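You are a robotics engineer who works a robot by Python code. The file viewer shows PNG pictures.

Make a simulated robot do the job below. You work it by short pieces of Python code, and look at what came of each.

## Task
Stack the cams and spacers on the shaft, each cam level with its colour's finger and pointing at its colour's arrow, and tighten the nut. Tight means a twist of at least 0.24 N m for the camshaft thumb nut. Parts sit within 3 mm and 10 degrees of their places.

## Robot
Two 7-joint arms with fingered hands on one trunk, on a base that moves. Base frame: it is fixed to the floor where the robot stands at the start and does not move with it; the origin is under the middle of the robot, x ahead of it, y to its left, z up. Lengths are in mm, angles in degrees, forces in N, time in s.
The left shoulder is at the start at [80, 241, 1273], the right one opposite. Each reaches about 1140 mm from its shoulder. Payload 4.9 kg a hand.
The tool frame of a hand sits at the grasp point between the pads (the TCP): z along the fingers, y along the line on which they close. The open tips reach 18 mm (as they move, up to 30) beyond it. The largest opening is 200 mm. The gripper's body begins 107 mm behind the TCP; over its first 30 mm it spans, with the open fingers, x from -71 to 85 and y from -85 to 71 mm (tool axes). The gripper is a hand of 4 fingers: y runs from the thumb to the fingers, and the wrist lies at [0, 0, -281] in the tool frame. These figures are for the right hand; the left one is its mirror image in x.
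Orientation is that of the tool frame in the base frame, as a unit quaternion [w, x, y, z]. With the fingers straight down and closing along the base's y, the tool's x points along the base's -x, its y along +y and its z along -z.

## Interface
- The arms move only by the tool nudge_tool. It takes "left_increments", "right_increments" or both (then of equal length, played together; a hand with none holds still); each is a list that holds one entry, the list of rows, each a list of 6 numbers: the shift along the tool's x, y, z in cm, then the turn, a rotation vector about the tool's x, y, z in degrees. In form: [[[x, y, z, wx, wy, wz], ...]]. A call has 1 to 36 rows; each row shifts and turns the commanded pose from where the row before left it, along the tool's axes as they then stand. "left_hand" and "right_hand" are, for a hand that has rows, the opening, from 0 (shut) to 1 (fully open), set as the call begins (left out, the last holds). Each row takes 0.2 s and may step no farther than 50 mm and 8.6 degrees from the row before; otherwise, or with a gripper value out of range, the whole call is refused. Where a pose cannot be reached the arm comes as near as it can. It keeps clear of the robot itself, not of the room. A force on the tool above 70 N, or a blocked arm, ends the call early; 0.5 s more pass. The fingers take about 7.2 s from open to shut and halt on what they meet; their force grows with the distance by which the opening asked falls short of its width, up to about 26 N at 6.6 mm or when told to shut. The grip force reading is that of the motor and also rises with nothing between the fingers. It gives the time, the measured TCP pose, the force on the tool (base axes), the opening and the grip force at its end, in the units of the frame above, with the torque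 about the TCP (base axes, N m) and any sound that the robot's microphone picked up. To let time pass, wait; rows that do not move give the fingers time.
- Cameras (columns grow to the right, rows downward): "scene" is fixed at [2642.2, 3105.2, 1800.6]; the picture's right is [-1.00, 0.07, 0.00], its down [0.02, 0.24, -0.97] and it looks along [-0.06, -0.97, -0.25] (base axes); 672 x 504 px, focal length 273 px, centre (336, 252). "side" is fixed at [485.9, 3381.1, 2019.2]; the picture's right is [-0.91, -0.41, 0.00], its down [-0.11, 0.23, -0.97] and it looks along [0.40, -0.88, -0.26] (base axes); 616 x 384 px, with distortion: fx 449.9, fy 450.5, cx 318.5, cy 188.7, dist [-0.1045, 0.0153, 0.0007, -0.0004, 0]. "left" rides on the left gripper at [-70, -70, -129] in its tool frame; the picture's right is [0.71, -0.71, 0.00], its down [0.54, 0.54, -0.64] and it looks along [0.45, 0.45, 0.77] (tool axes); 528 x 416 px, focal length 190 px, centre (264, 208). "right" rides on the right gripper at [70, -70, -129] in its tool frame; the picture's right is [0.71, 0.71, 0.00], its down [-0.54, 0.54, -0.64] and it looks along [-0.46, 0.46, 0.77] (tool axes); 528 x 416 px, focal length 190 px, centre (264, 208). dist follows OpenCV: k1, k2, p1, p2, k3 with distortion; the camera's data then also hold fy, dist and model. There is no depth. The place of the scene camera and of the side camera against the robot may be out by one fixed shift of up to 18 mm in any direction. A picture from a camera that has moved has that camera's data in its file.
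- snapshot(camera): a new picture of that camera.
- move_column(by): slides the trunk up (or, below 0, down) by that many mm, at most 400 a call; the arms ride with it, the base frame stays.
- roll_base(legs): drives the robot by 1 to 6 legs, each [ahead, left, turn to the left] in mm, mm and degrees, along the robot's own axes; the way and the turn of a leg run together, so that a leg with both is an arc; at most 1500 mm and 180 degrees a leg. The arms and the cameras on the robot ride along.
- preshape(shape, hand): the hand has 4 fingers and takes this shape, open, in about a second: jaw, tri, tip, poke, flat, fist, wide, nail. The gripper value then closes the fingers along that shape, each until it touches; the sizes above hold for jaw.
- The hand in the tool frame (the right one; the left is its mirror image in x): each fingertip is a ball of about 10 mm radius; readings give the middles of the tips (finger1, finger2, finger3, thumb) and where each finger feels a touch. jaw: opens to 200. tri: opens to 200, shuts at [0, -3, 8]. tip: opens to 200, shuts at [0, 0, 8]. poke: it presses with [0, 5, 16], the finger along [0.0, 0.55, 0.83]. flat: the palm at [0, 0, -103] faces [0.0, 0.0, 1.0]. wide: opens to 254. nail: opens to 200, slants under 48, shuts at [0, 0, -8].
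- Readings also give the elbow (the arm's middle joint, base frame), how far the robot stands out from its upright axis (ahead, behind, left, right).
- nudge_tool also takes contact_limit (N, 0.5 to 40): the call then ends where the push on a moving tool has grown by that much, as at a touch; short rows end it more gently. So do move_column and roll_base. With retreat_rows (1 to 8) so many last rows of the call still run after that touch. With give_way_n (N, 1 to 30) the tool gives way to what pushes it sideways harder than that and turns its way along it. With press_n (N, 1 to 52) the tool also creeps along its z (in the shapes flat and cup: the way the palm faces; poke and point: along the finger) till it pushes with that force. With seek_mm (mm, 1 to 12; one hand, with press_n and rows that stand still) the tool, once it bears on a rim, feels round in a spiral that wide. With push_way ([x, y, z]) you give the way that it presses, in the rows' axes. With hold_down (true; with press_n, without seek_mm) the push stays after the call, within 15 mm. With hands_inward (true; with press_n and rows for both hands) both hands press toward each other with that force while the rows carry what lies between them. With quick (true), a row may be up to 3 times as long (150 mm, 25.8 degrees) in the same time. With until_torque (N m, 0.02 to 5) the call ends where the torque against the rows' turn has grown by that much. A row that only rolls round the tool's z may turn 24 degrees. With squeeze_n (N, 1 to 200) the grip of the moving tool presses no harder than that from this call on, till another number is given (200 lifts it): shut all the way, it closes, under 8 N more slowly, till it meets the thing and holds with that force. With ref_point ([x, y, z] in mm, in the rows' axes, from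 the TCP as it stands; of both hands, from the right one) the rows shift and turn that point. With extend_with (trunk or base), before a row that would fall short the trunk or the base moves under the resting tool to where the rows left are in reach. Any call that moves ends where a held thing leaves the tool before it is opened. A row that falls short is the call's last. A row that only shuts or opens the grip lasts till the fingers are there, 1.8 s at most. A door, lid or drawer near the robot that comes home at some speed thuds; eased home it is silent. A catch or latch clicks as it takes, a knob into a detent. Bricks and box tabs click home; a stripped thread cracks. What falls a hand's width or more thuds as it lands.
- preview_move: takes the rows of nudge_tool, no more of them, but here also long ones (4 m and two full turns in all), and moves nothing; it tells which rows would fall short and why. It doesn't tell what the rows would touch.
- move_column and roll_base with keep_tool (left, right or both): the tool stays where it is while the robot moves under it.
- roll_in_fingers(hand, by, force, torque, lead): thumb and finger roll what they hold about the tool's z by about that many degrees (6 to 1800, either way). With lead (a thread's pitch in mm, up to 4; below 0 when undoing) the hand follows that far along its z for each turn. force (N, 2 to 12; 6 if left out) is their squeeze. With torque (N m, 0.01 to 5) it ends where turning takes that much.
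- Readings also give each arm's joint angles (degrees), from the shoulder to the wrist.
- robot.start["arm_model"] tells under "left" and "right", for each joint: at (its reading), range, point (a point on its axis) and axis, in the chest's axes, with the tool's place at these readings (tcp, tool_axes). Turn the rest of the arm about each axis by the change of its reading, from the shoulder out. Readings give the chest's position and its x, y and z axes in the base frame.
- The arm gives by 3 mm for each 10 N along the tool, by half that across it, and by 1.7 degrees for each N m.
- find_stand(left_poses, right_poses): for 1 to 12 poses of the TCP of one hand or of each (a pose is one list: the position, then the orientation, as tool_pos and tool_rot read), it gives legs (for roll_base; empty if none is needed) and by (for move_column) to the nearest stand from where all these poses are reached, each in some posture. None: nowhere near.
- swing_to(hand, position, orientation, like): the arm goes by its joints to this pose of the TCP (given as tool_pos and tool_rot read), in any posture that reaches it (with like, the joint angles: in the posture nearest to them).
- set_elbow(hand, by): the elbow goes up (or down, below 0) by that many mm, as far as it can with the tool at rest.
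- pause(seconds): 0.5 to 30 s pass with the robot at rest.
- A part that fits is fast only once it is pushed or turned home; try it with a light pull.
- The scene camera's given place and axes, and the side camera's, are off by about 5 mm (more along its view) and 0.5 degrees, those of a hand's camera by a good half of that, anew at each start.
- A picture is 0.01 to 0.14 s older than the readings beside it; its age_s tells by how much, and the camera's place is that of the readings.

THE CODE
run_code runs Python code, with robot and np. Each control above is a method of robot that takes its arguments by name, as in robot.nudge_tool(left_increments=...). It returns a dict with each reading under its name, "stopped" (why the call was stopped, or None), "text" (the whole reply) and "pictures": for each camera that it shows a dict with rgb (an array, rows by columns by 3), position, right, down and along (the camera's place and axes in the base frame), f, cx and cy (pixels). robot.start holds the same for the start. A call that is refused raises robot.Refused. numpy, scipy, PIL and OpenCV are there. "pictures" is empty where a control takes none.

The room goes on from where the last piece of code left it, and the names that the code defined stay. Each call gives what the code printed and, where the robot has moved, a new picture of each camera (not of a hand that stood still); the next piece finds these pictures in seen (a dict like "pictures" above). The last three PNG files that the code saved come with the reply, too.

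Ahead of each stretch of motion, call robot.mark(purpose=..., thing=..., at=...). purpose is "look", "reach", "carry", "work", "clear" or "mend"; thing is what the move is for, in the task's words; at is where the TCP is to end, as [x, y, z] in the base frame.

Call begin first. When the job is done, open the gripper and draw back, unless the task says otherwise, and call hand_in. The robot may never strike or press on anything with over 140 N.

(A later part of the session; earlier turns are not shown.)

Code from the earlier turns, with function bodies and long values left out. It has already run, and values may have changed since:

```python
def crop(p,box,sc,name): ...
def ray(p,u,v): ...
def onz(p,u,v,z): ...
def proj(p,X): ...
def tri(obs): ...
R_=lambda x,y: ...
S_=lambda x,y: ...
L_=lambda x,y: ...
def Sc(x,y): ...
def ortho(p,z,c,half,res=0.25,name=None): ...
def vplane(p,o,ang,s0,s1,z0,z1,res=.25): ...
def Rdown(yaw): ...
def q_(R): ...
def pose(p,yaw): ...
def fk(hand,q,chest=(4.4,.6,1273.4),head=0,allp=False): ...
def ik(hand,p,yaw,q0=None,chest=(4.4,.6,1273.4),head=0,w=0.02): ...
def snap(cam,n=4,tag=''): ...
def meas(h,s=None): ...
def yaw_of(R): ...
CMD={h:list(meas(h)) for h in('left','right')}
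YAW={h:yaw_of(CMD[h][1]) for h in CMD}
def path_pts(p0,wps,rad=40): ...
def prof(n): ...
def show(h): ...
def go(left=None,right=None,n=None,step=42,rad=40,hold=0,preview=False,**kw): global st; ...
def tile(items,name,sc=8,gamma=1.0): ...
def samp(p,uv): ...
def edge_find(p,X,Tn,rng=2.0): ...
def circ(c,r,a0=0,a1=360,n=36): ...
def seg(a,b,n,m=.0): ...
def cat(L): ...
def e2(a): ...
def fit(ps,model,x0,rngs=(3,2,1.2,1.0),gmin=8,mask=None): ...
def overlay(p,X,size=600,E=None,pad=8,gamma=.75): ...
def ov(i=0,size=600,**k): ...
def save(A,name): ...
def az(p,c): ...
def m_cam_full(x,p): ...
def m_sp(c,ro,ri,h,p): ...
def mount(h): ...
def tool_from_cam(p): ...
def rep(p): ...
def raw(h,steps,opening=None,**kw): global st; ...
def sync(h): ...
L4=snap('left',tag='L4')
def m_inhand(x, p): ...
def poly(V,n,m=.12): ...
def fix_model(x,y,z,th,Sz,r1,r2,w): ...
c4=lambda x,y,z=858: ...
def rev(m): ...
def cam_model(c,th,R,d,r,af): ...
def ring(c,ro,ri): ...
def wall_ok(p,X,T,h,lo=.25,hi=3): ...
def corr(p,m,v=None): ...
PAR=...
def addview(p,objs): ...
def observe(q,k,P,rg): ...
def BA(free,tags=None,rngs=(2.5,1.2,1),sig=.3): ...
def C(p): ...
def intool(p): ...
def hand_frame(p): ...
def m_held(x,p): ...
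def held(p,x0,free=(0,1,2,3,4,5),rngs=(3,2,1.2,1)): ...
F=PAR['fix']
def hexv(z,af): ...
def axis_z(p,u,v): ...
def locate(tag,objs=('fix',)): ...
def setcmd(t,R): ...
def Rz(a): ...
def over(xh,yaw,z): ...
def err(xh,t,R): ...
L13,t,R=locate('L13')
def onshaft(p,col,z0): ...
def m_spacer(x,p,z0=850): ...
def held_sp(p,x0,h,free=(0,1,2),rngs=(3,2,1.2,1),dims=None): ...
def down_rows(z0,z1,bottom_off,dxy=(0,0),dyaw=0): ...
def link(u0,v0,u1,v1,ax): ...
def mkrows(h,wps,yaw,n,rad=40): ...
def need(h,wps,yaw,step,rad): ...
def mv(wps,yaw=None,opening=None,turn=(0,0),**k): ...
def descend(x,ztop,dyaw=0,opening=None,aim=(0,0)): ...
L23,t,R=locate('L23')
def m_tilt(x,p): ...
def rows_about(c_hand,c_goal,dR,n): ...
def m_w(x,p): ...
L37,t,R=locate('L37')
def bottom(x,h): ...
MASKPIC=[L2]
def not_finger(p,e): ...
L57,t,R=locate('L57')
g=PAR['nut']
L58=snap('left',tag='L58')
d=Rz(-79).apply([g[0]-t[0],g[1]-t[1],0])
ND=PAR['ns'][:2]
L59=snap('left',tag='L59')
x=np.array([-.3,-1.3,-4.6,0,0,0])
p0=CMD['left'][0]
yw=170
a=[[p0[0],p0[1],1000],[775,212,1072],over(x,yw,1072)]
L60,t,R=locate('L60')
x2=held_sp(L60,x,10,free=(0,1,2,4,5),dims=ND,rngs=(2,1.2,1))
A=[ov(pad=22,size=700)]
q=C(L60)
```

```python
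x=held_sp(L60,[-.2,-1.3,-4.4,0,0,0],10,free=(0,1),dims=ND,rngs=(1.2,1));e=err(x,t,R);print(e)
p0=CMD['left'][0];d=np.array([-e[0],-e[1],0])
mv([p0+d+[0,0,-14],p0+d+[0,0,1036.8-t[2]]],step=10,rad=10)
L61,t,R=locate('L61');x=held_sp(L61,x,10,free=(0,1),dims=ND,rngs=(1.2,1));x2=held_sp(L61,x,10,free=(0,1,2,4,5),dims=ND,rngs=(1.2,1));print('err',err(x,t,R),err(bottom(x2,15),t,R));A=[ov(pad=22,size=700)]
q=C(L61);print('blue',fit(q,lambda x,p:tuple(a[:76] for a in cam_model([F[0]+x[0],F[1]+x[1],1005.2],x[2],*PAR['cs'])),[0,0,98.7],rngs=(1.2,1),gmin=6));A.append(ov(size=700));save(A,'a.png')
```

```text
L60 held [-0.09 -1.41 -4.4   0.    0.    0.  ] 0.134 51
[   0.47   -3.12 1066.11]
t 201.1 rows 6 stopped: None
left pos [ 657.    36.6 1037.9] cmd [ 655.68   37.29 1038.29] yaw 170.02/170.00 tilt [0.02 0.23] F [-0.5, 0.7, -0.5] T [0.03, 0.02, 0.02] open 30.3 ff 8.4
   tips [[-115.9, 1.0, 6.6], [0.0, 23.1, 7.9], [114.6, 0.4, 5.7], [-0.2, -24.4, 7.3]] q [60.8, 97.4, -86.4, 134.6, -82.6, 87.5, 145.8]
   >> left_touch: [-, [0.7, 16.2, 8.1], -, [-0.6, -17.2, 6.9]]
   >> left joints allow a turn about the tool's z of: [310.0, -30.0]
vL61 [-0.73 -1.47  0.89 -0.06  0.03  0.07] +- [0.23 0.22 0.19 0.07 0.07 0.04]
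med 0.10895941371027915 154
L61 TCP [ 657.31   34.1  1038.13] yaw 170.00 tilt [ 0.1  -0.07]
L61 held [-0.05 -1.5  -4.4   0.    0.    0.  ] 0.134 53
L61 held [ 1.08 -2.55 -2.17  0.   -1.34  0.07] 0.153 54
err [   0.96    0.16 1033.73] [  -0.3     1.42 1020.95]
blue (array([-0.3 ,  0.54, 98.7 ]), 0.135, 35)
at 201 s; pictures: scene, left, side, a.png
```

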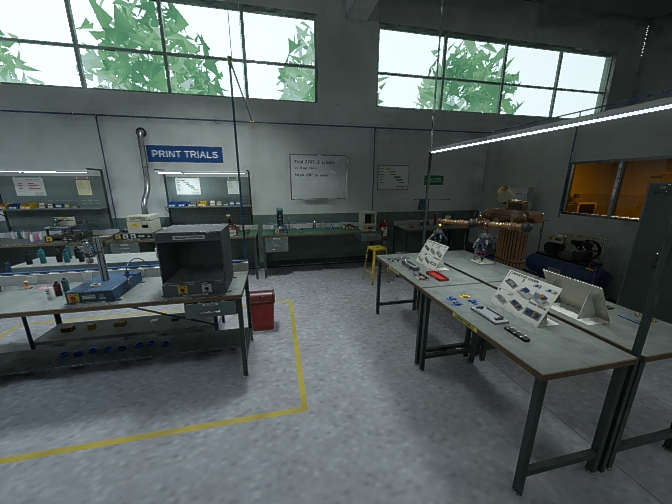

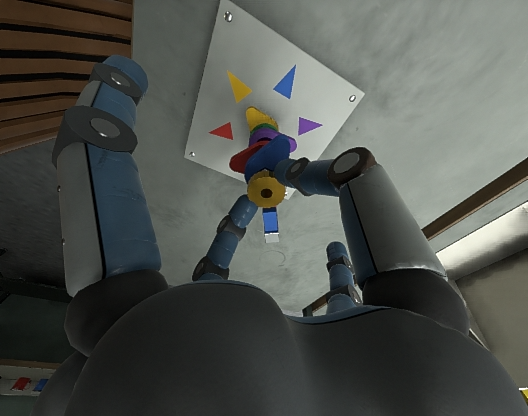

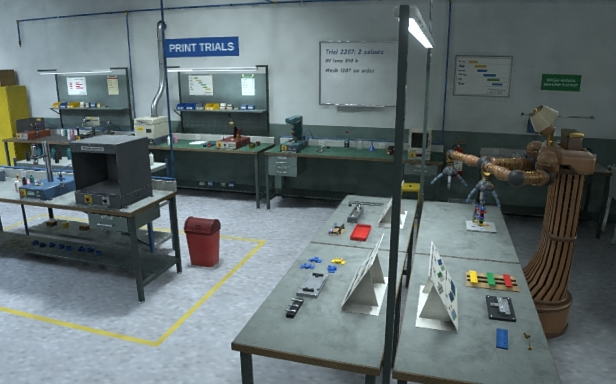

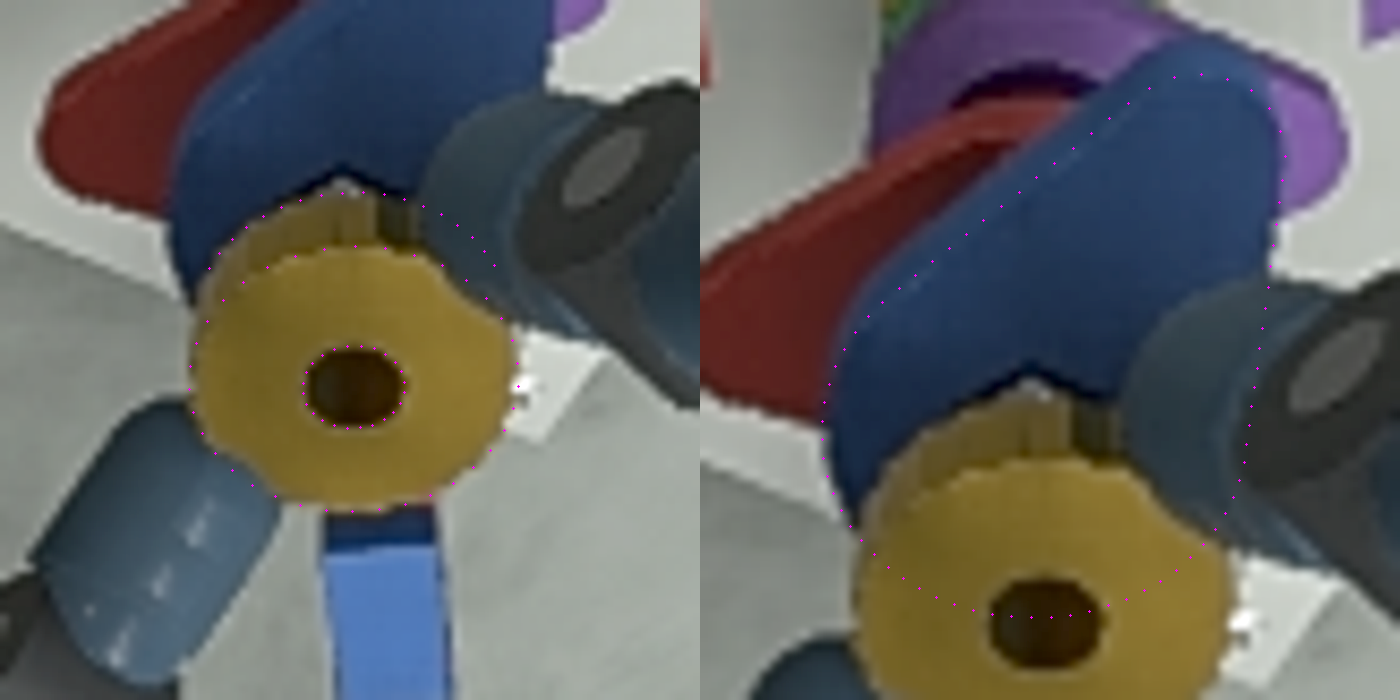

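```python
raw('left',[[-.8,-.3,-1.2],[0,0,-1.2]]+[[0,0,-.7]]*10,contact_limit=2.5)
def nutpose(tag,x0,show_=True):
    p,t,R=locate(tag);a=held_sp(p,x0,10,free=(0,1,2),dims=ND,rngs=(3,2,1.2,1));b=held_sp(p,a,10,free=(0,1,2,4,5),dims=ND,rngs=(1.2,1))
    print('free',err(b,t,R),'tilt',b[4:]);im=ov(pad=22,size=700)
    q=C(p);r=fit(q,lambda z,p:cat([ring([F[0],F[1],z[0]],*ND),circ([F[0],F[1],z[0]-10],ND[0],az(p,F)-60,az(p,F)+60,14)]),[axis_z(q,*proj(hand_frame(p),a[:3])[0])[0]],rngs=(1.5,1),gmin=3,mask=not_finger)
    print('if on the axis: top z',r,'sideways miss',axis_z(q,*proj(hand_frame(p),a[:3])[0])[1])
    save([im],'a.png');return p,t,R,a
L62,t,R,xn=nutpose('L62',x);print('as gripped',err(x,t,R))
```

```text
t 203.7 stopped: stopped in row 10 (left hand): the force on the tool changed by as much as was asked; the commanded pose now lies on the row's line, as far along as the tool got
left pos [ 656.3   36.3 1031.4] cmd [ 655.83   35.55 1029.8 ] yaw 170.02/169.90 tilt [0.02 0.23] F [-0.7, 0.3, 0.0] T [0.01, 0.01, -0.01] open 30.2 ff 7.9
   tips [[-115.9, 1.0, 6.6], [0.0, 23.1, 7.9], [114.6, 0.4, 5.7], [0.1, -24.9, 7.9]] q [60.9, 97.0, -87.2, 134.9, -83.5, 87.1, 146.0]
   >> left_touch: [-, [1.1, 15.9, 8.4], -, [-1.0, -17.0, 7.2]]
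   >> left joints allow a turn about the tool's z of: [310.0, -30.0]
   >> stopped in row 10 (left hand): the force on the tool changed by as much as was asked; the commanded pose now lies on the row's line, as far along as the tool got
vL62 [ 0.16 -1.91  0.82 -0.1   0.01  0.12] +- [0.22 0.21 0.19 0.07 0.07 0.04]
med 0.10508823189653256 156
L62 TCP [ 655.99   33.64 1030.62] yaw 170.02 tilt [0.13 0.07]
L62 held [ 0.62 -2.39 -2.72  0.    0.    0.  ] 0.15 56
L62 held [ 0.81 -2.57 -2.34  0.   -0.78  0.25] 0.122 56
free [  -1.03    0.91 1028.29] tilt [-0.78  0.25]
if on the axis: top z (array([1026.38]), 0.2, 54) sideways miss 0.2814557950931626
as gripped [  -0.36   -0.29 1026.22]
at 204 s; pictures: scene, left, side, a.png
```

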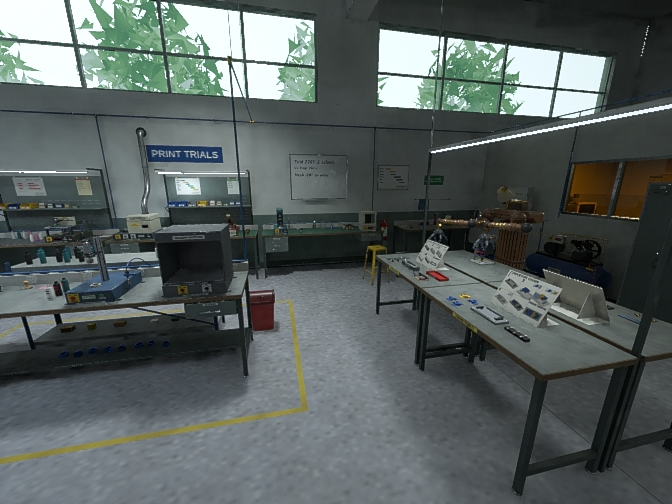

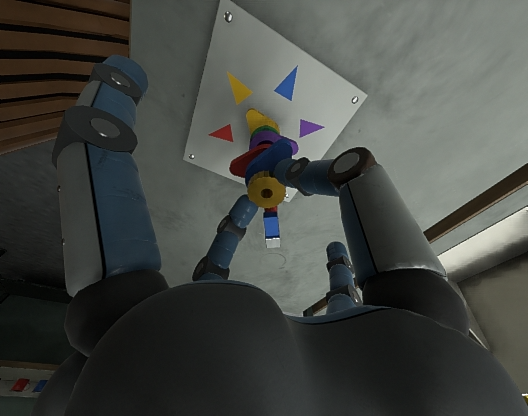

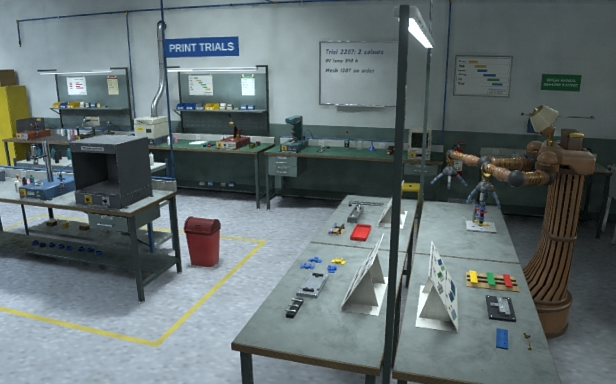

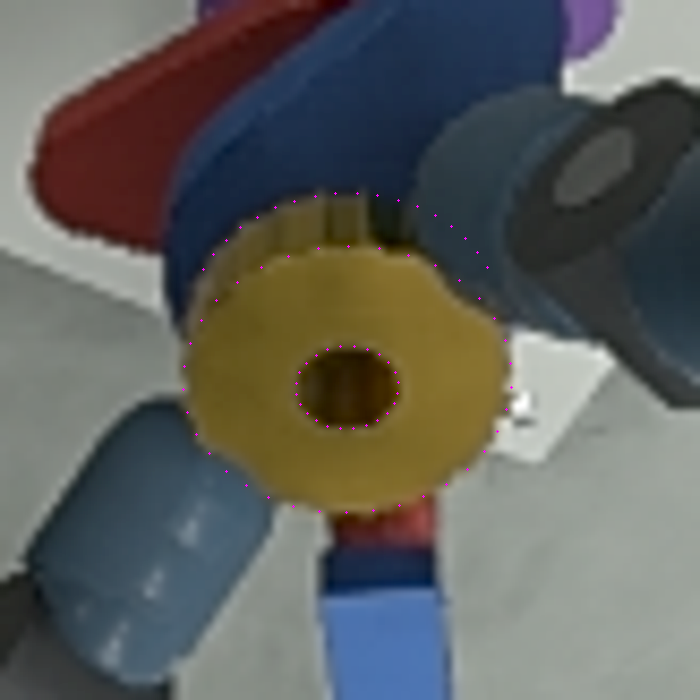

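```python
robot.mark(purpose='work',thing='thumb nut',at=[656,35,1024])
turn=[-5,-10]+[-15]*17+[-10,-5]
raw('left',[[0,0,0,a] for a in turn],press_n=3,until_torque=0.15)
L63,t,R,xn=nutpose('L63',x);print('as gripped',err(x,t,R))
```

```text
t 208.6 stopped: None
left pos [ 656.    36.7 1029.6] cmd [ 657.1    36.75 1029.06] yaw -115.32/-115.34 tilt [-0.1  -0.06] F [2.6, -0.8, 1.9] T [-0.04, -0.06, 0.05] open 29.8 ff 8.1
   tips [[-115.9, 1.0, 6.6], [0.8, 24.4, 8.3], [114.6, 0.4, 5.7], [-0.3, -24.1, 6.8]] q [60.1, 89.5, -83.6, 134.5, -86.0, 95.0, -138.8]
   >> left_touch: [-, [0.9, 17.0, 7.7], -, [-0.8, -16.1, 6.8]]
   >> left joints allow a turn about the tool's z of: [30.0, -310.0]
vL63 [ 0.8  -1.61  0.42 -0.07 -0.05  0.  ] +- [0.21 0.22 0.19 0.07 0.07 0.04]
med 0.10324554530184926 147
L63 TCP [ 657.9    35.13 1029.49] yaw -115.34 tilt [-0.17 -0.02]
L63 held [ 0.9  -1.84 -2.7   0.    0.    0.  ] 0.11 61
L63 held [ 1.07 -2.02 -2.18  0.   -1.34 -0.9 ] 0.136 61
free [  -1.06   -0.37 1027.32] tilt [-1.34 -0.9 ]
if on the axis: top z (array([1025.57]), 0.188, 55) sideways miss 0.016669632844228642
as gripped [  -0.12    0.42 1025.09]
at 209 s; pictures: scene, left, side, a.png
```

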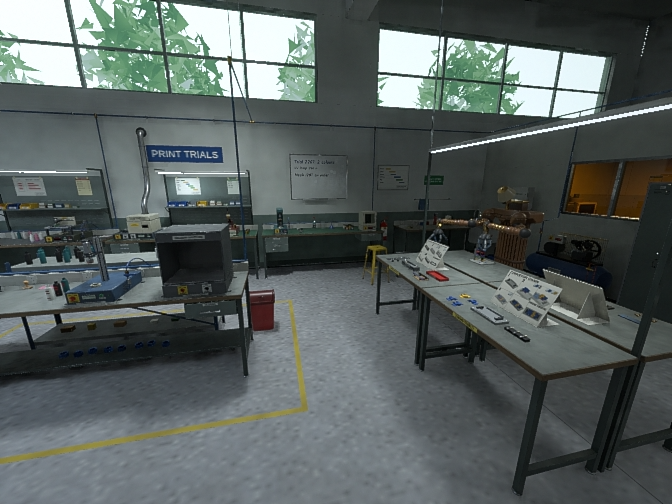

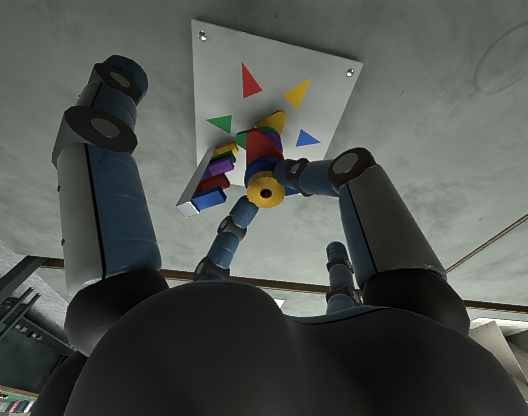

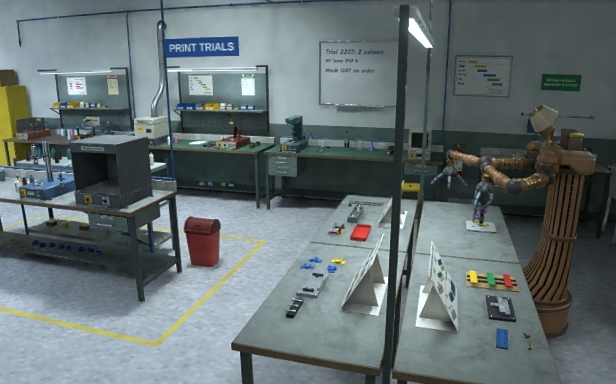

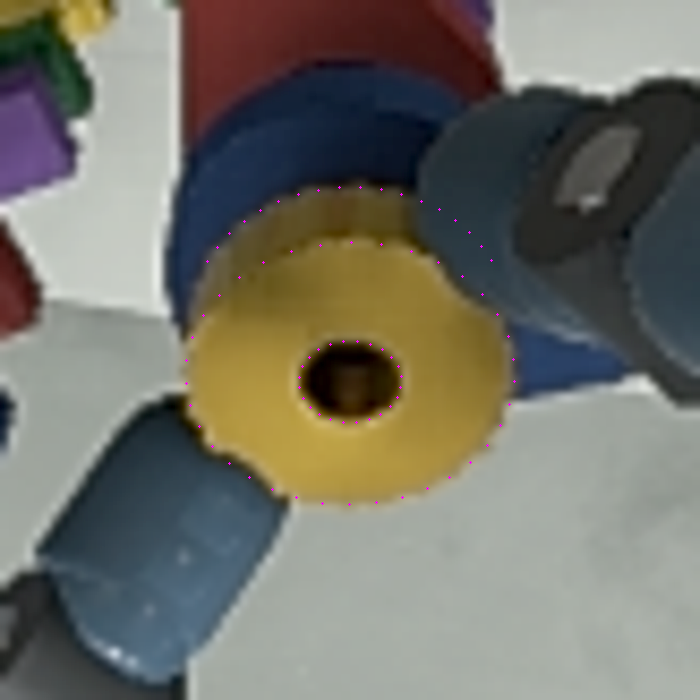

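```python
st=robot.roll_in_fingers(hand='left',by=720,force=7,torque=0.14,lead=1.5);print(st['time_s'],st['stopped']);sync('left');show('left')
L64,t,R,xn=nutpose('L64',x)
```

```text
251.0 None
left pos [ 657.1   34.8 1023.7] cmd [ 657.42   36.4  1024.62] yaw -115.99/-115.93 tilt [-0.02  0.26] F [-0.3, 0.7, 0.5] T [0.03, 0.0, -0.03] open 39.2 ff 0.1
   tips [[-143.9, 0.1, -11.6], [-0.3, 30.4, 7.9], [145.4, 0.4, -13.4], [0.1, -29.8, 8.8]] q [60.6, 96.7, -88.1, 134.7, -84.2, 86.8, -139.9]
   >> left_mean force: [-0.13, 0.04, -0.13]
   >> right_mean force: [0.11, 0.1, -0.01]
   >> fingers rolled: 720.0
   >> strokes: 5
vL64 [ 0.61 -1.2  -0.03 -0.03 -0.01  0.05] +- [0.2  0.21 0.19 0.07 0.07 0.04]
med 0.1088039984933184 152
L64 TCP [ 658.03   35.2  1024.58] yaw -115.89 tilt [0.13 0.16]
L64 held [ 1.01 -1.81 -1.42  0.    0.    0.  ] 0.105 65
L64 held [ 1.38 -2.21 -0.58  0.   -1.46 -0.1 ] 0.127 68
free [  -1.22   -0.48 1023.99] tilt [-1.46 -0.1 ]
if on the axis: top z (array([1022.17]), 0.109, 65) sideways miss 0.05841622697518717
at 251 s; pictures: scene, left, side, a.png
```

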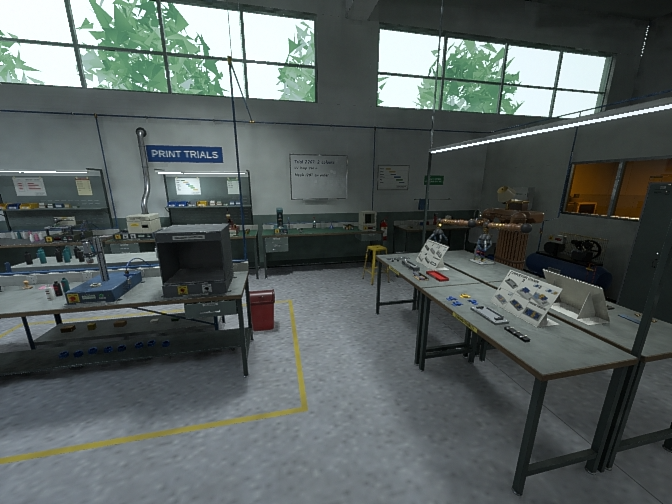

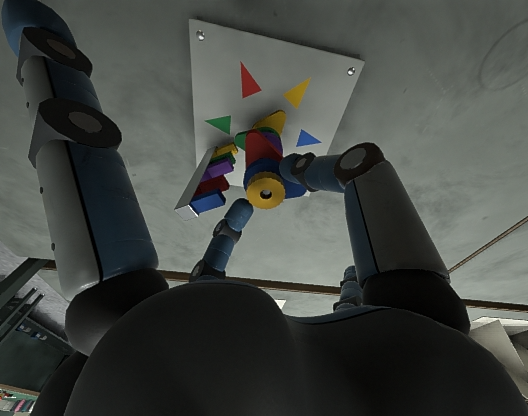

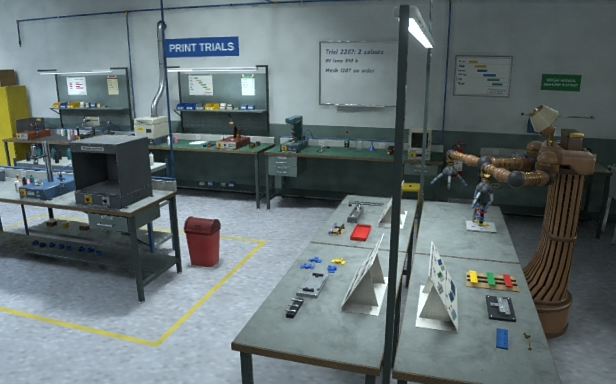

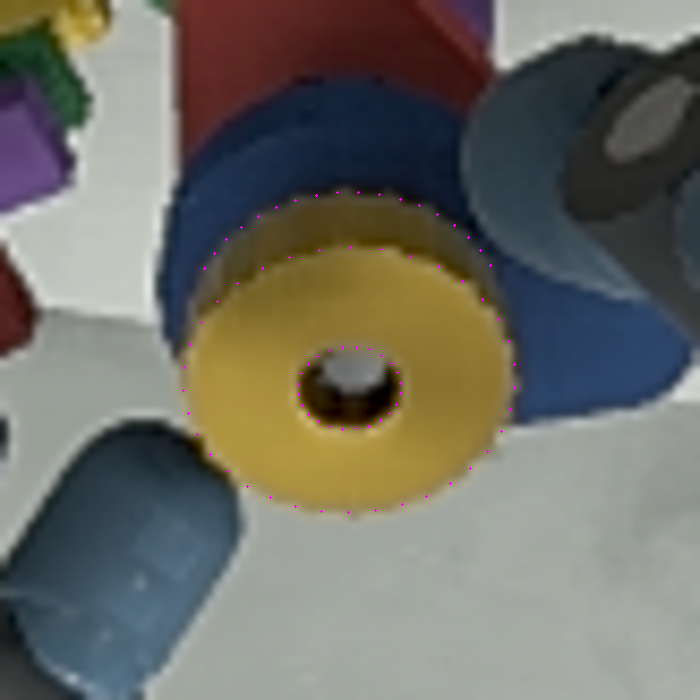

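```python
def windback(total,dz):
    n=int(np.ceil(total/21))+2;u=np.diff(np.r_[0,prof(n)]);assert u.max()*total<24
    raw('left',[[0,0,dz,2.]]+[[0,0,0,a*(total-2)] for a in u],opening=43)
windback(286,2.0)
L65,t,R,xn=nutpose('L65',[0,-1.4,-4.4,0,0,0])
xo=held_sp(L65,[0,-1.4,1022.2-t[2],0,0,0],10,free=(0,1),dims=ND);d=Rz(YAW['left']).apply([xo[0],xo[1]+1.3,0]);print('centre by',d,'z',t[2])
```

```text
t 254.9 stopped: None
left pos [ 656.6   35.4 1026.2] cmd [ 657.42   36.4  1026.62] yaw 170.24/170.07 tilt [-0.01 -0.11] F [-0.2, -0.2, -0.1] T [-0.01, 0.03, 0.0] open 41.1 ff 0.0
   tips [[-143.1, 0.6, -10.2], [-0.6, 32.0, 7.7], [145.9, 0.3, -14.0], [0.3, -30.7, 9.3]] q [60.5, 110.1, -94.8, 134.6, -78.7, 72.5, 143.7]
   >> left joints allow a turn about the tool's z of: [310.0, -30.0]
vL65 [ 0.71 -0.99  0.03 -0.03 -0.03 -0.03] +- [0.21 0.2  0.19 0.07 0.07 0.04]
med 0.10561788444385573 150
L65 TCP [ 657.62   33.29 1026.65] yaw 170.12 tilt [ 0.04 -0.32]
L65 held [ 2.39 -2.87 -2.97  0.    0.    0.  ] 0.15 60
L65 held [ 2.38 -2.87 -2.98  0.    0.19  0.07] 0.172 59
free [  -0.91    1.1  1023.66] tilt [0.19 0.07]
if on the axis: top z (array([1021.69]), 0.25, 60) sideways miss 0.1022048280895512
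L65 held [ 1.7  -2.19 -4.45  0.    0.    0.  ] 0.2 58
centre by [-1.53  1.17  0.  ] z 1026.6522731183427
at 255 s; pictures: scene, left, side, a.png
```

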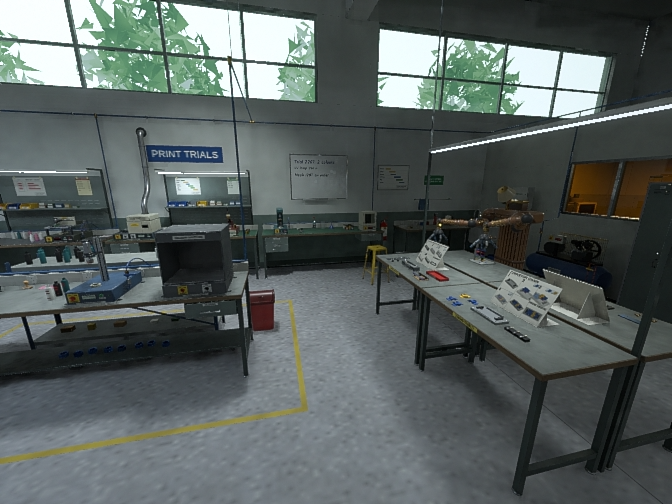

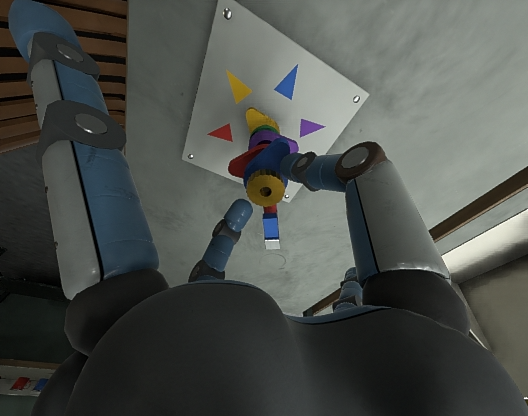

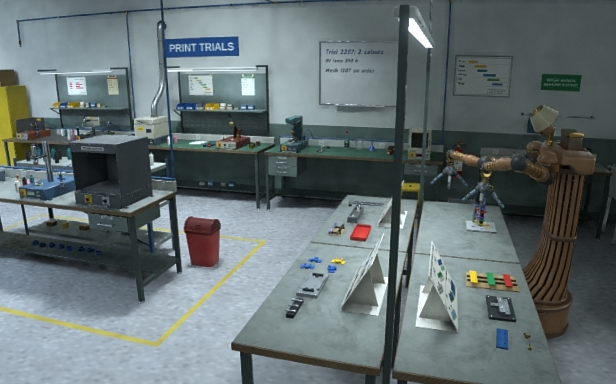

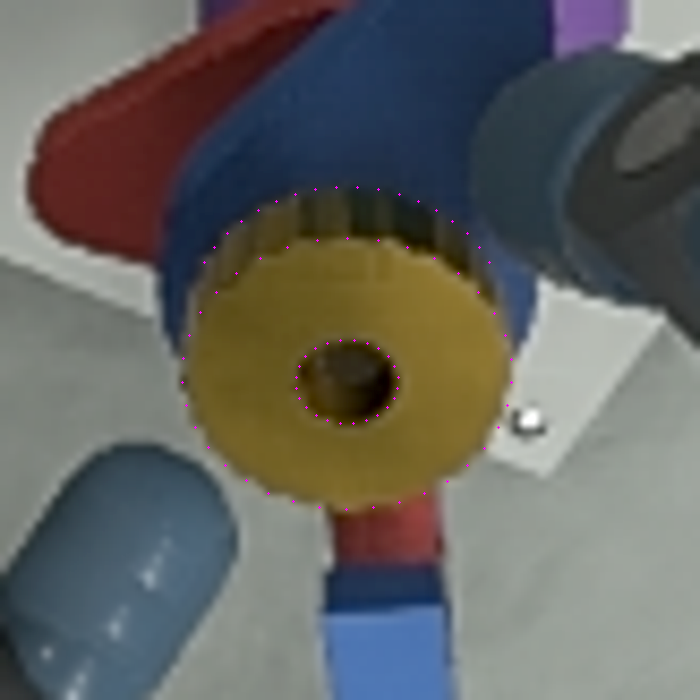

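```python
raw('left',[[-1.3,.9,0]]+[[0,0,0]]*3,opening=21,squeeze_n=12)
turn=[-5,-10]+[-13.5]*19+[-9,-4.5]
raw('left',[[0,0,a*1.5/360,a] for a in turn],until_torque=0.15)
L66,t,R,xn=nutpose('L66',[0,-1.4,-4.4,0,0,0])
```

```text
t 256.1 stopped: None
left pos [ 656.    37.3 1026.2] cmd [ 656.12   37.3  1026.62] yaw 170.02/170.07 tilt [-0.03 -0.34] F [0.0, 0.6, -0.4] T [-0.02, 0.02, -0.03] open 28.7 ff 12.0
   tips [[-129.7, -0.2, 0.3], [0.1, 23.6, 7.9], [134.7, -0.1, -4.1], [-0.3, -23.8, 8.0]] q [60.8, 110.1, -94.8, 134.7, -78.7, 72.5, 143.4]
   >> left_mean force: [-0.45, 0.03, 0.11]
   >> left_touch: [-, [1.4, 16.7, 8.5], -, [1.1, -16.9, 7.9]]
   >> right_mean force: [0.1, -0.08, -0.16]
   >> left joints allow a turn about the tool's z of: [310.0, -30.0]
t 261.1 stopped: None
left pos [ 656.2   36.  1023.4] cmd [ 656.12   37.3  1025.43] yaw -115.07/-114.93 tilt [-0.1  -0.06] F [0.4, -1.1, -0.9] T [-0.01, -0.04, 0.04] open 29.3 ff 12.1
   tips [[-124.0, -0.1, 3.7], [0.8, 23.6, 8.5], [116.5, 0.0, 6.1], [0.1, -23.4, 8.2]] q [60.7, 94.0, -86.5, 134.8, -85.1, 89.6, -138.9]
   >> left_touch: [-, [2.4, 17.4, 8.1], -, [-1.5, -16.2, 7.3]]
   >> left joints allow a turn about the tool's z of: [30.0, -310.0]
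vL66 [ 0.08 -1.65  0.07 -0.09  0.01  0.15] +- [0.21 0.22 0.19 0.07 0.07 0.04]
med 0.10365229409082088 149
L66 TCP [ 657.35   35.38 1024.26] yaw -115.00 tilt [ 0.2  -0.01]
L66 held [ 0.63 -0.81 -2.81  0.    0.    0.  ] 0.184 58
L66 held [ 0.5  -0.72 -2.99  0.   -0.48  0.64] 0.189 59
free [  -0.18   -0.17 1021.27] tilt [-0.48  0.64]
if on the axis: top z (array([1020.95]), 0.186, 57) sideways miss 0.12387162943849077
at 261 s; pictures: scene, left, side, a.png
```

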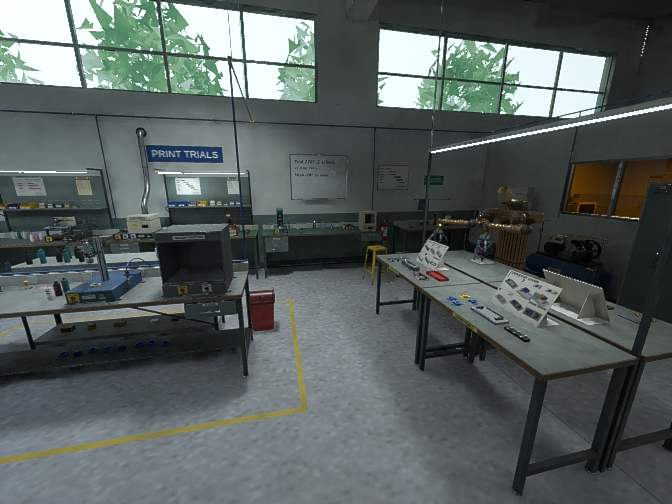

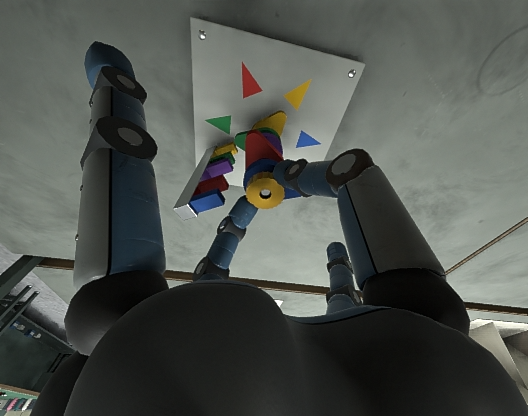

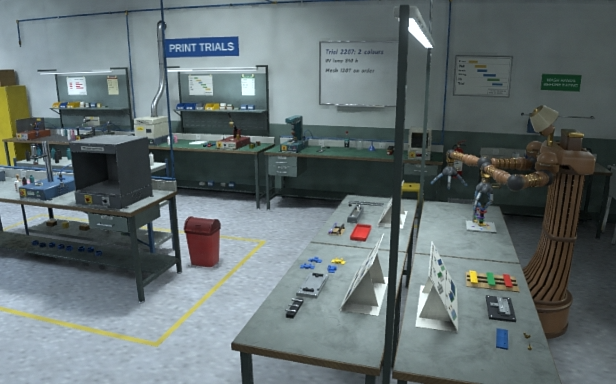

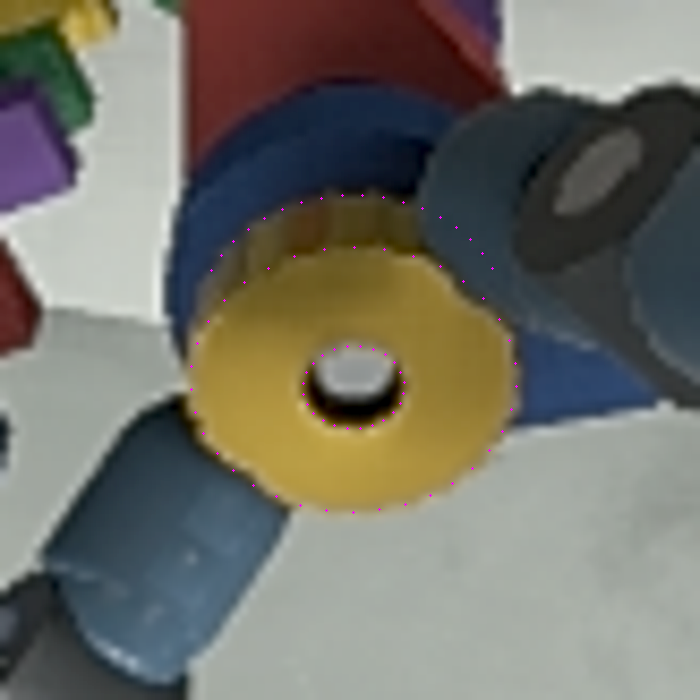

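```python
raw('left',[[0,0,0]]*2,opening=43)
windback(285,1.0)
L67,t,R,xn=nutpose('L67',[0,-1.4,-4.4,0,0,0])
xo=held_sp(L67,[0,-1.4,1020.8-t[2],0,0,0],10,free=(0,1),dims=ND);d=Rz(YAW['left']).apply([xo[0],xo[1]+1.3,0]);print('centre by',d,'z',t[2])
assert np.linalg.norm(d)<3
raw('left',[[d[0]*.7,d[1]*.7,float(np.clip(1025.3-t[2],-1.5,1.5))]]+[[0,0,0]]*3,opening=21,squeeze_n=20)
turn=[-4]+[-8]*34+[-4]
raw('left',[[0,0,0,a] for a in turn],until_torque=0.16)
L68,t,R,xn=nutpose('L68',[0,-1.4,-4.4,0,0,0])
```

```text
t 262.8 stopped: None
left pos [ 655.6   37.1 1024.4] cmd [ 656.12   37.3  1025.43] yaw -115.00/-114.93 tilt [-0.1  -0.06] F [-0.3, 0.1, -0.2] T [0.0, 0.01, 0.04] open 43.4 ff 0.0
   tips [[-143.3, -0.1, -10.2], [0.5, 31.3, 7.9], [144.2, -0.4, -13.0], [0.5, -31.3, 8.2]] q [60.8, 94.0, -86.6, 134.9, -85.1, 89.6, -138.9]
   >> left_mean force: [0.32, -0.36, 0.01]
   >> right_mean force: [0.28, -0.12, 0.01]
   >> left joints allow a turn about the tool's z of: [30.0, -310.0]
t 266.7 stopped: None
left pos [ 656.5   37.  1026.2] cmd [ 656.12   37.3  1026.43] yaw 170.13/170.07 tilt [-0.03 -0.34] F [-0.7, -0.1, -0.1] T [-0.01, -0.01, -0.02] open 43.4 ff 0.0
   tips [[-145.7, 0.6, -14.0], [0.5, 31.3, 7.9], [146.0, -0.2, -13.5], [0.5, -31.3, 8.2]] q [60.8, 109.4, -94.5, 134.8, -79.1, 73.1, 143.7]
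   >> left joints allow a turn about the tool's z of: [310.0, -30.0]
vL67 [-0.4  -1.92 -0.84 -0.1   0.    0.03] +- [0.21 0.2  0.18 0.07 0.07 0.04]
med 0.10476659242107317 151
L67 TCP [ 656.4    34.38 1025.83] yaw 170.18 tilt [-0.04 -0.38]
L67 held [ 0.69 -1.43 -3.52  0.    0.    0.  ] 0.122 56
L67 held [ 0.53 -1.27 -3.82  0.   -0.05  0.85] 0.108 55
free [  -0.58    0.29 1022.01] tilt [-0.05  0.85]
if on the axis: top z (array([1021.22]), 0.22, 57) sideways miss 0.3008640806539653
L67 held [-0.08 -0.66 -5.03  0.    0.    0.  ] 0.184 57
centre by [-0.03 -0.64  0.  ] z 1025.830594556812
t 268.3 stopped: None
left pos [ 656.5   36.9 1024.7] cmd [ 656.1    36.86 1025.9 ] yaw 170.02/170.07 tilt [-0.02 -0.23] F [-1.6, 1.7, 0.3] T [0.02, -0.03, 0.06] open 33.3 ff 19.5
   tips [[-119.2, 0.7, 5.0], [-0.1, 22.6, 5.7], [120.1, -0.1, 5.1], [0.6, -23.9, 7.2]] q [60.6, 109.4, -94.6, 134.7, -79.1, 73.1, 143.6]
   >> left_mean force: [-1.38, 1.48, -0.32]
   >> left_touch: [-, [-0.7, 15.8, 6.4], -, [0.9, -17.1, 6.7]]
   >> right_mean force: [0.28, -0.09, -0.13]
   >> left joints allow a turn about the tool's z of: [310.0, -30.0]
t 275.4 stopped: stopped in row 32 (left hand): the torque grew by the amount asked; the commanded pose is now the measured one
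left pos [ 657.7   34.4 1024.3] cmd [ 658.09   35.22 1023.86] yaw -76.03/-75.99 tilt [ 0.02 -0.16] F [1.1, -1.4, 0.1] T [0.04, -0.08, 0.16] open 32.4 ff 20.1
   tips [[-115.8, -0.6, 6.0], [3.2, 24.1, 7.0], [114.6, 0.1, 6.2], [-0.3, -22.6, 7.4]] q [60.5, 95.0, -87.4, 134.6, -84.8, 88.1, -99.9]
   >> left_touch: [-, [2.8, 17.3, 6.9], -, [1.6, -16.7, 7.0]]
   >> left joints allow a turn about the tool's z of: [70.0, -270.0]
   >> stopped in row 32 (left hand): the torque grew by the amount asked; the commanded pose is now the measured one
vL68 [-0.14 -1.12  0.7  -0.04 -0.02  0.01] +- [0.21 0.21 0.21 0.07 0.07 0.04]
med 0.10325047225093505 139
L68 TCP [ 657.95   34.1  1024.57] yaw -75.98 tilt [ 0.1  -0.25]
L68 held [-0.5  -1.88 -2.48  0.    0.    0.  ] 0.203 54
L68 held [-0.48 -1.91 -2.44  0.    1.53 -0.76] 0.209 53
free [  -0.68   -1.31 1022.12] tilt [ 1.53 -0.76]
if on the axis: top z (array([1019.92]), 0.214, 52) sideways miss 0.06337998955092987
at 275 s; pictures: scene, left, side, a.png
```

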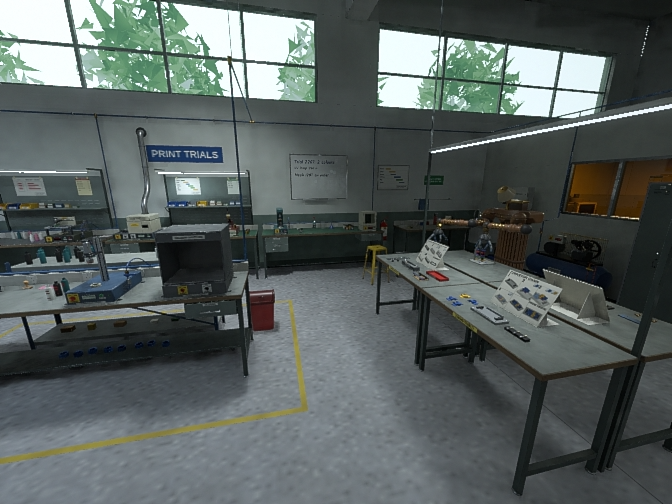

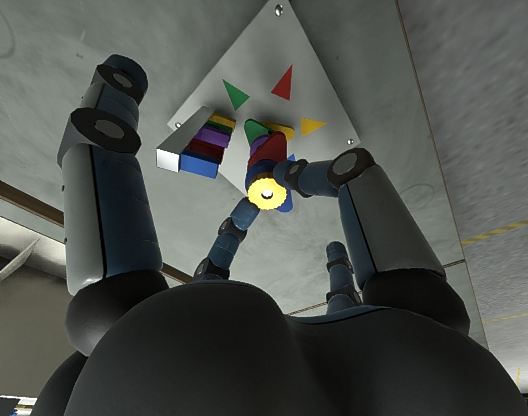

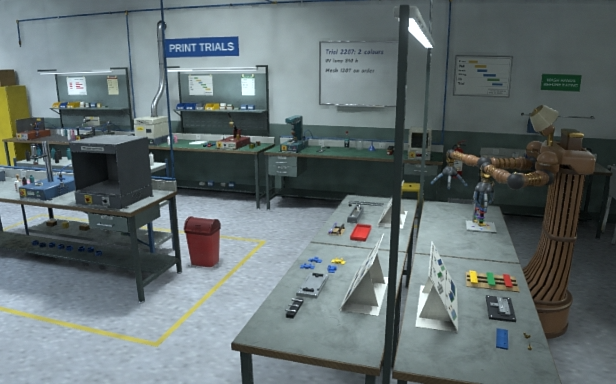

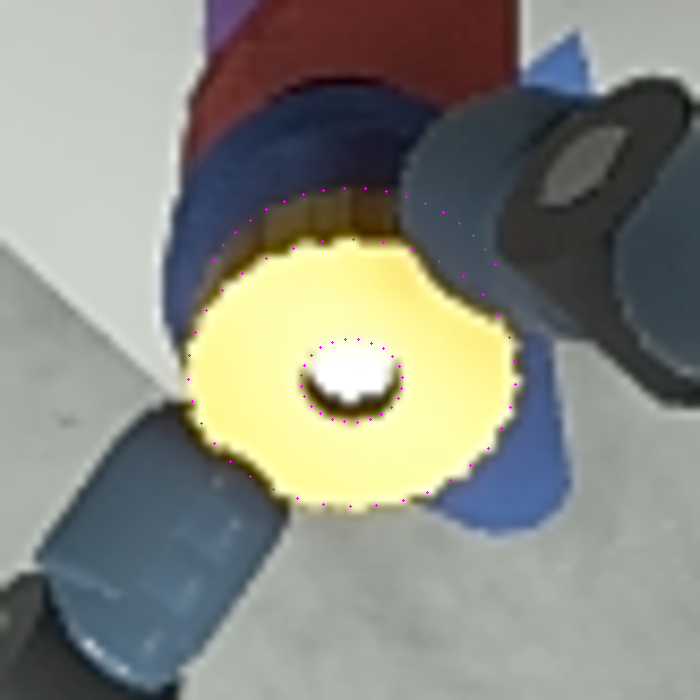

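```python
raw('left',[[0,0,0,-2]]*22,until_torque=0.22,squeeze_n=25)
L69,t,R,xn=nutpose('L69',[-1,-1.4,-4.4,0,0,0])
```

```text
t 280.3 stopped: None
left pos [ 656.5   33.1 1023.8] cmd [ 658.09   35.22 1023.86] yaw -119.59/-119.99 tilt [-0.35 -0.07] F [-2.9, -0.7, -0.6] T [-0.02, 0.03, 0.33] open 32.8 ff 24.9
   tips [[-115.8, -0.6, 6.0], [2.4, 23.3, 6.7], [116.0, 0.1, 6.0], [-0.3, -22.6, 7.4]] q [60.4, 93.6, -86.7, 134.5, -85.0, 89.8, -143.5]
   >> left_touch: [-, [0.7, 16.8, 7.8], -, [0.6, -17.7, 6.6]]
   >> left joints allow a turn about the tool's z of: [20.0, -320.0]
vL69 [ 0.6  -1.56  1.17 -0.07 -0.    0.14] +- [0.21 0.22 0.2  0.07 0.07 0.04]
med 0.1971959886420986 155
L69 TCP [ 656.47   33.21 1024.43] yaw -119.46 tilt [-0.24 -0.14]
L69 held [-0.53 -2.1  -2.8   0.    0.    0.  ] 0.113 56
L69 held [-0.74 -1.91 -3.23  0.    0.22  0.61] 0.147 57
free [  -1.51   -0.62 1021.2 ] tilt [0.22 0.61]
if on the axis: top z (array([1018.92]), 0.2, 54) sideways miss 0.15415692487409197
at 280 s; pictures: scene, left, side, a.png
```

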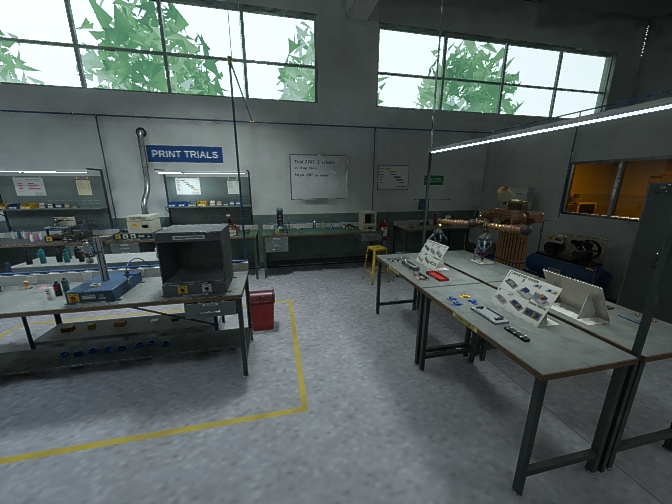

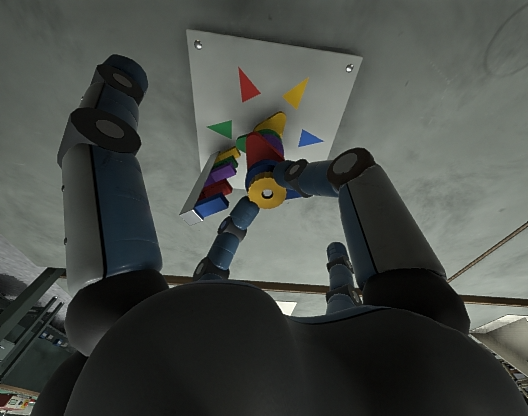

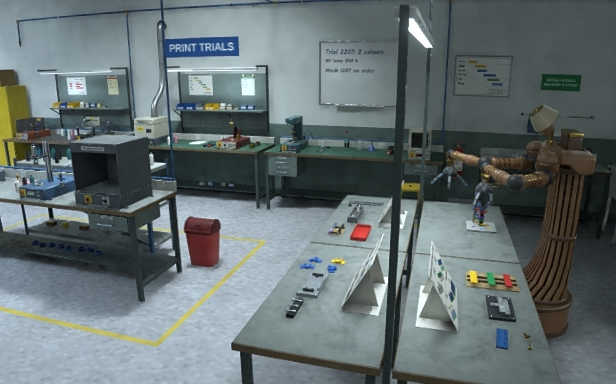

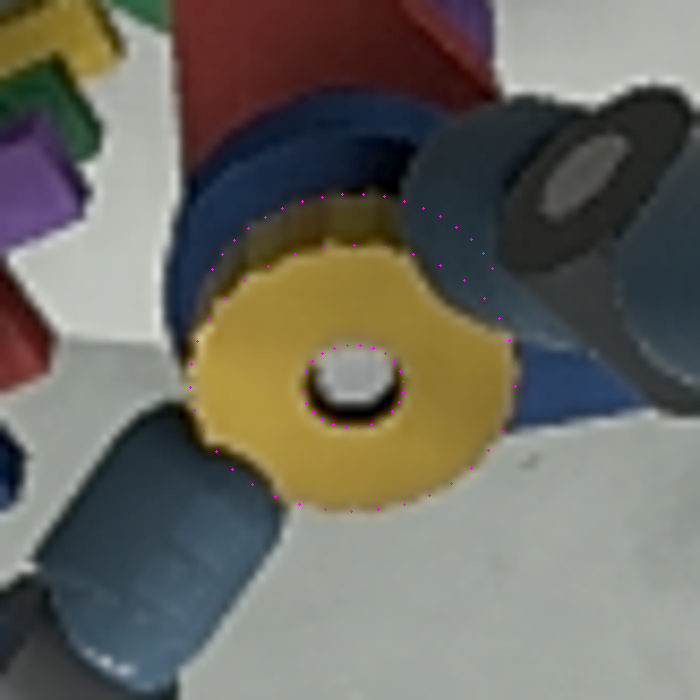

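```python
raw('left',[[-.1,0,0,-2]]*6+[[0,0,0]]*2,until_torque=0.14)
print([l for l in st['text'].split('\n') if 'sound' in l or 'torque' in l])
L70,t,R,xn=nutpose('L70',[-1,-1.4,-4.4,0,0,0])
```

```text
t 282.4 stopped: None
left pos [ 656.1   33.5 1023.8] cmd [ 657.49   35.22 1023.86] yaw -131.48/-131.99 tilt [-0.68 -0.43] F [-1.7, 1.1, -0.3] T [-0.01, -0.02, 0.34] open 32.8 ff 25.2
   tips [[-115.8, -0.6, 6.0], [1.0, 23.7, 7.3], [116.0, 0.1, 6.0], [-0.3, -22.6, 7.4]] q [60.4, 93.2, -86.5, 134.4, -84.8, 90.3, -155.4]
   >> left_mean force: [-1.13, 0.86, -0.33]
   >> left_touch: [-, [0.2, 16.2, 6.6], -, [1.3, -15.6, 5.8]]
   >> right_mean force: [-0.11, 0.26, -0.05]
   >> left joints allow a turn about the tool's z of: [10.0, -330.0]
['left_torque: [-0.01, -0.02, 0.34]', 'right_torque: [0.0, 0.0, 0.02]']
vL70 [ 0.14 -1.91 -0.33 -0.04 -0.02  0.  ] +- [0.2  0.22 0.18 0.07 0.07 0.04]
med 0.10528648166655245 157
L70 TCP [ 657.04   33.72 1024.48] yaw -131.48 tilt [-0.65 -0.4 ]
L70 held [-0.36 -1.97 -2.69  0.    0.    0.  ] 0.112 57
L70 held [-0.42 -1.87 -2.87  0.    0.47  0.07] 0.122 58
free [  -0.79   -0.15 1021.61] tilt [0.47 0.07]
if on the axis: top z (array([1020.46]), 0.105, 53) sideways miss 0.06264732035946663
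at 282 s; pictures: scene, left, side, a.png
```

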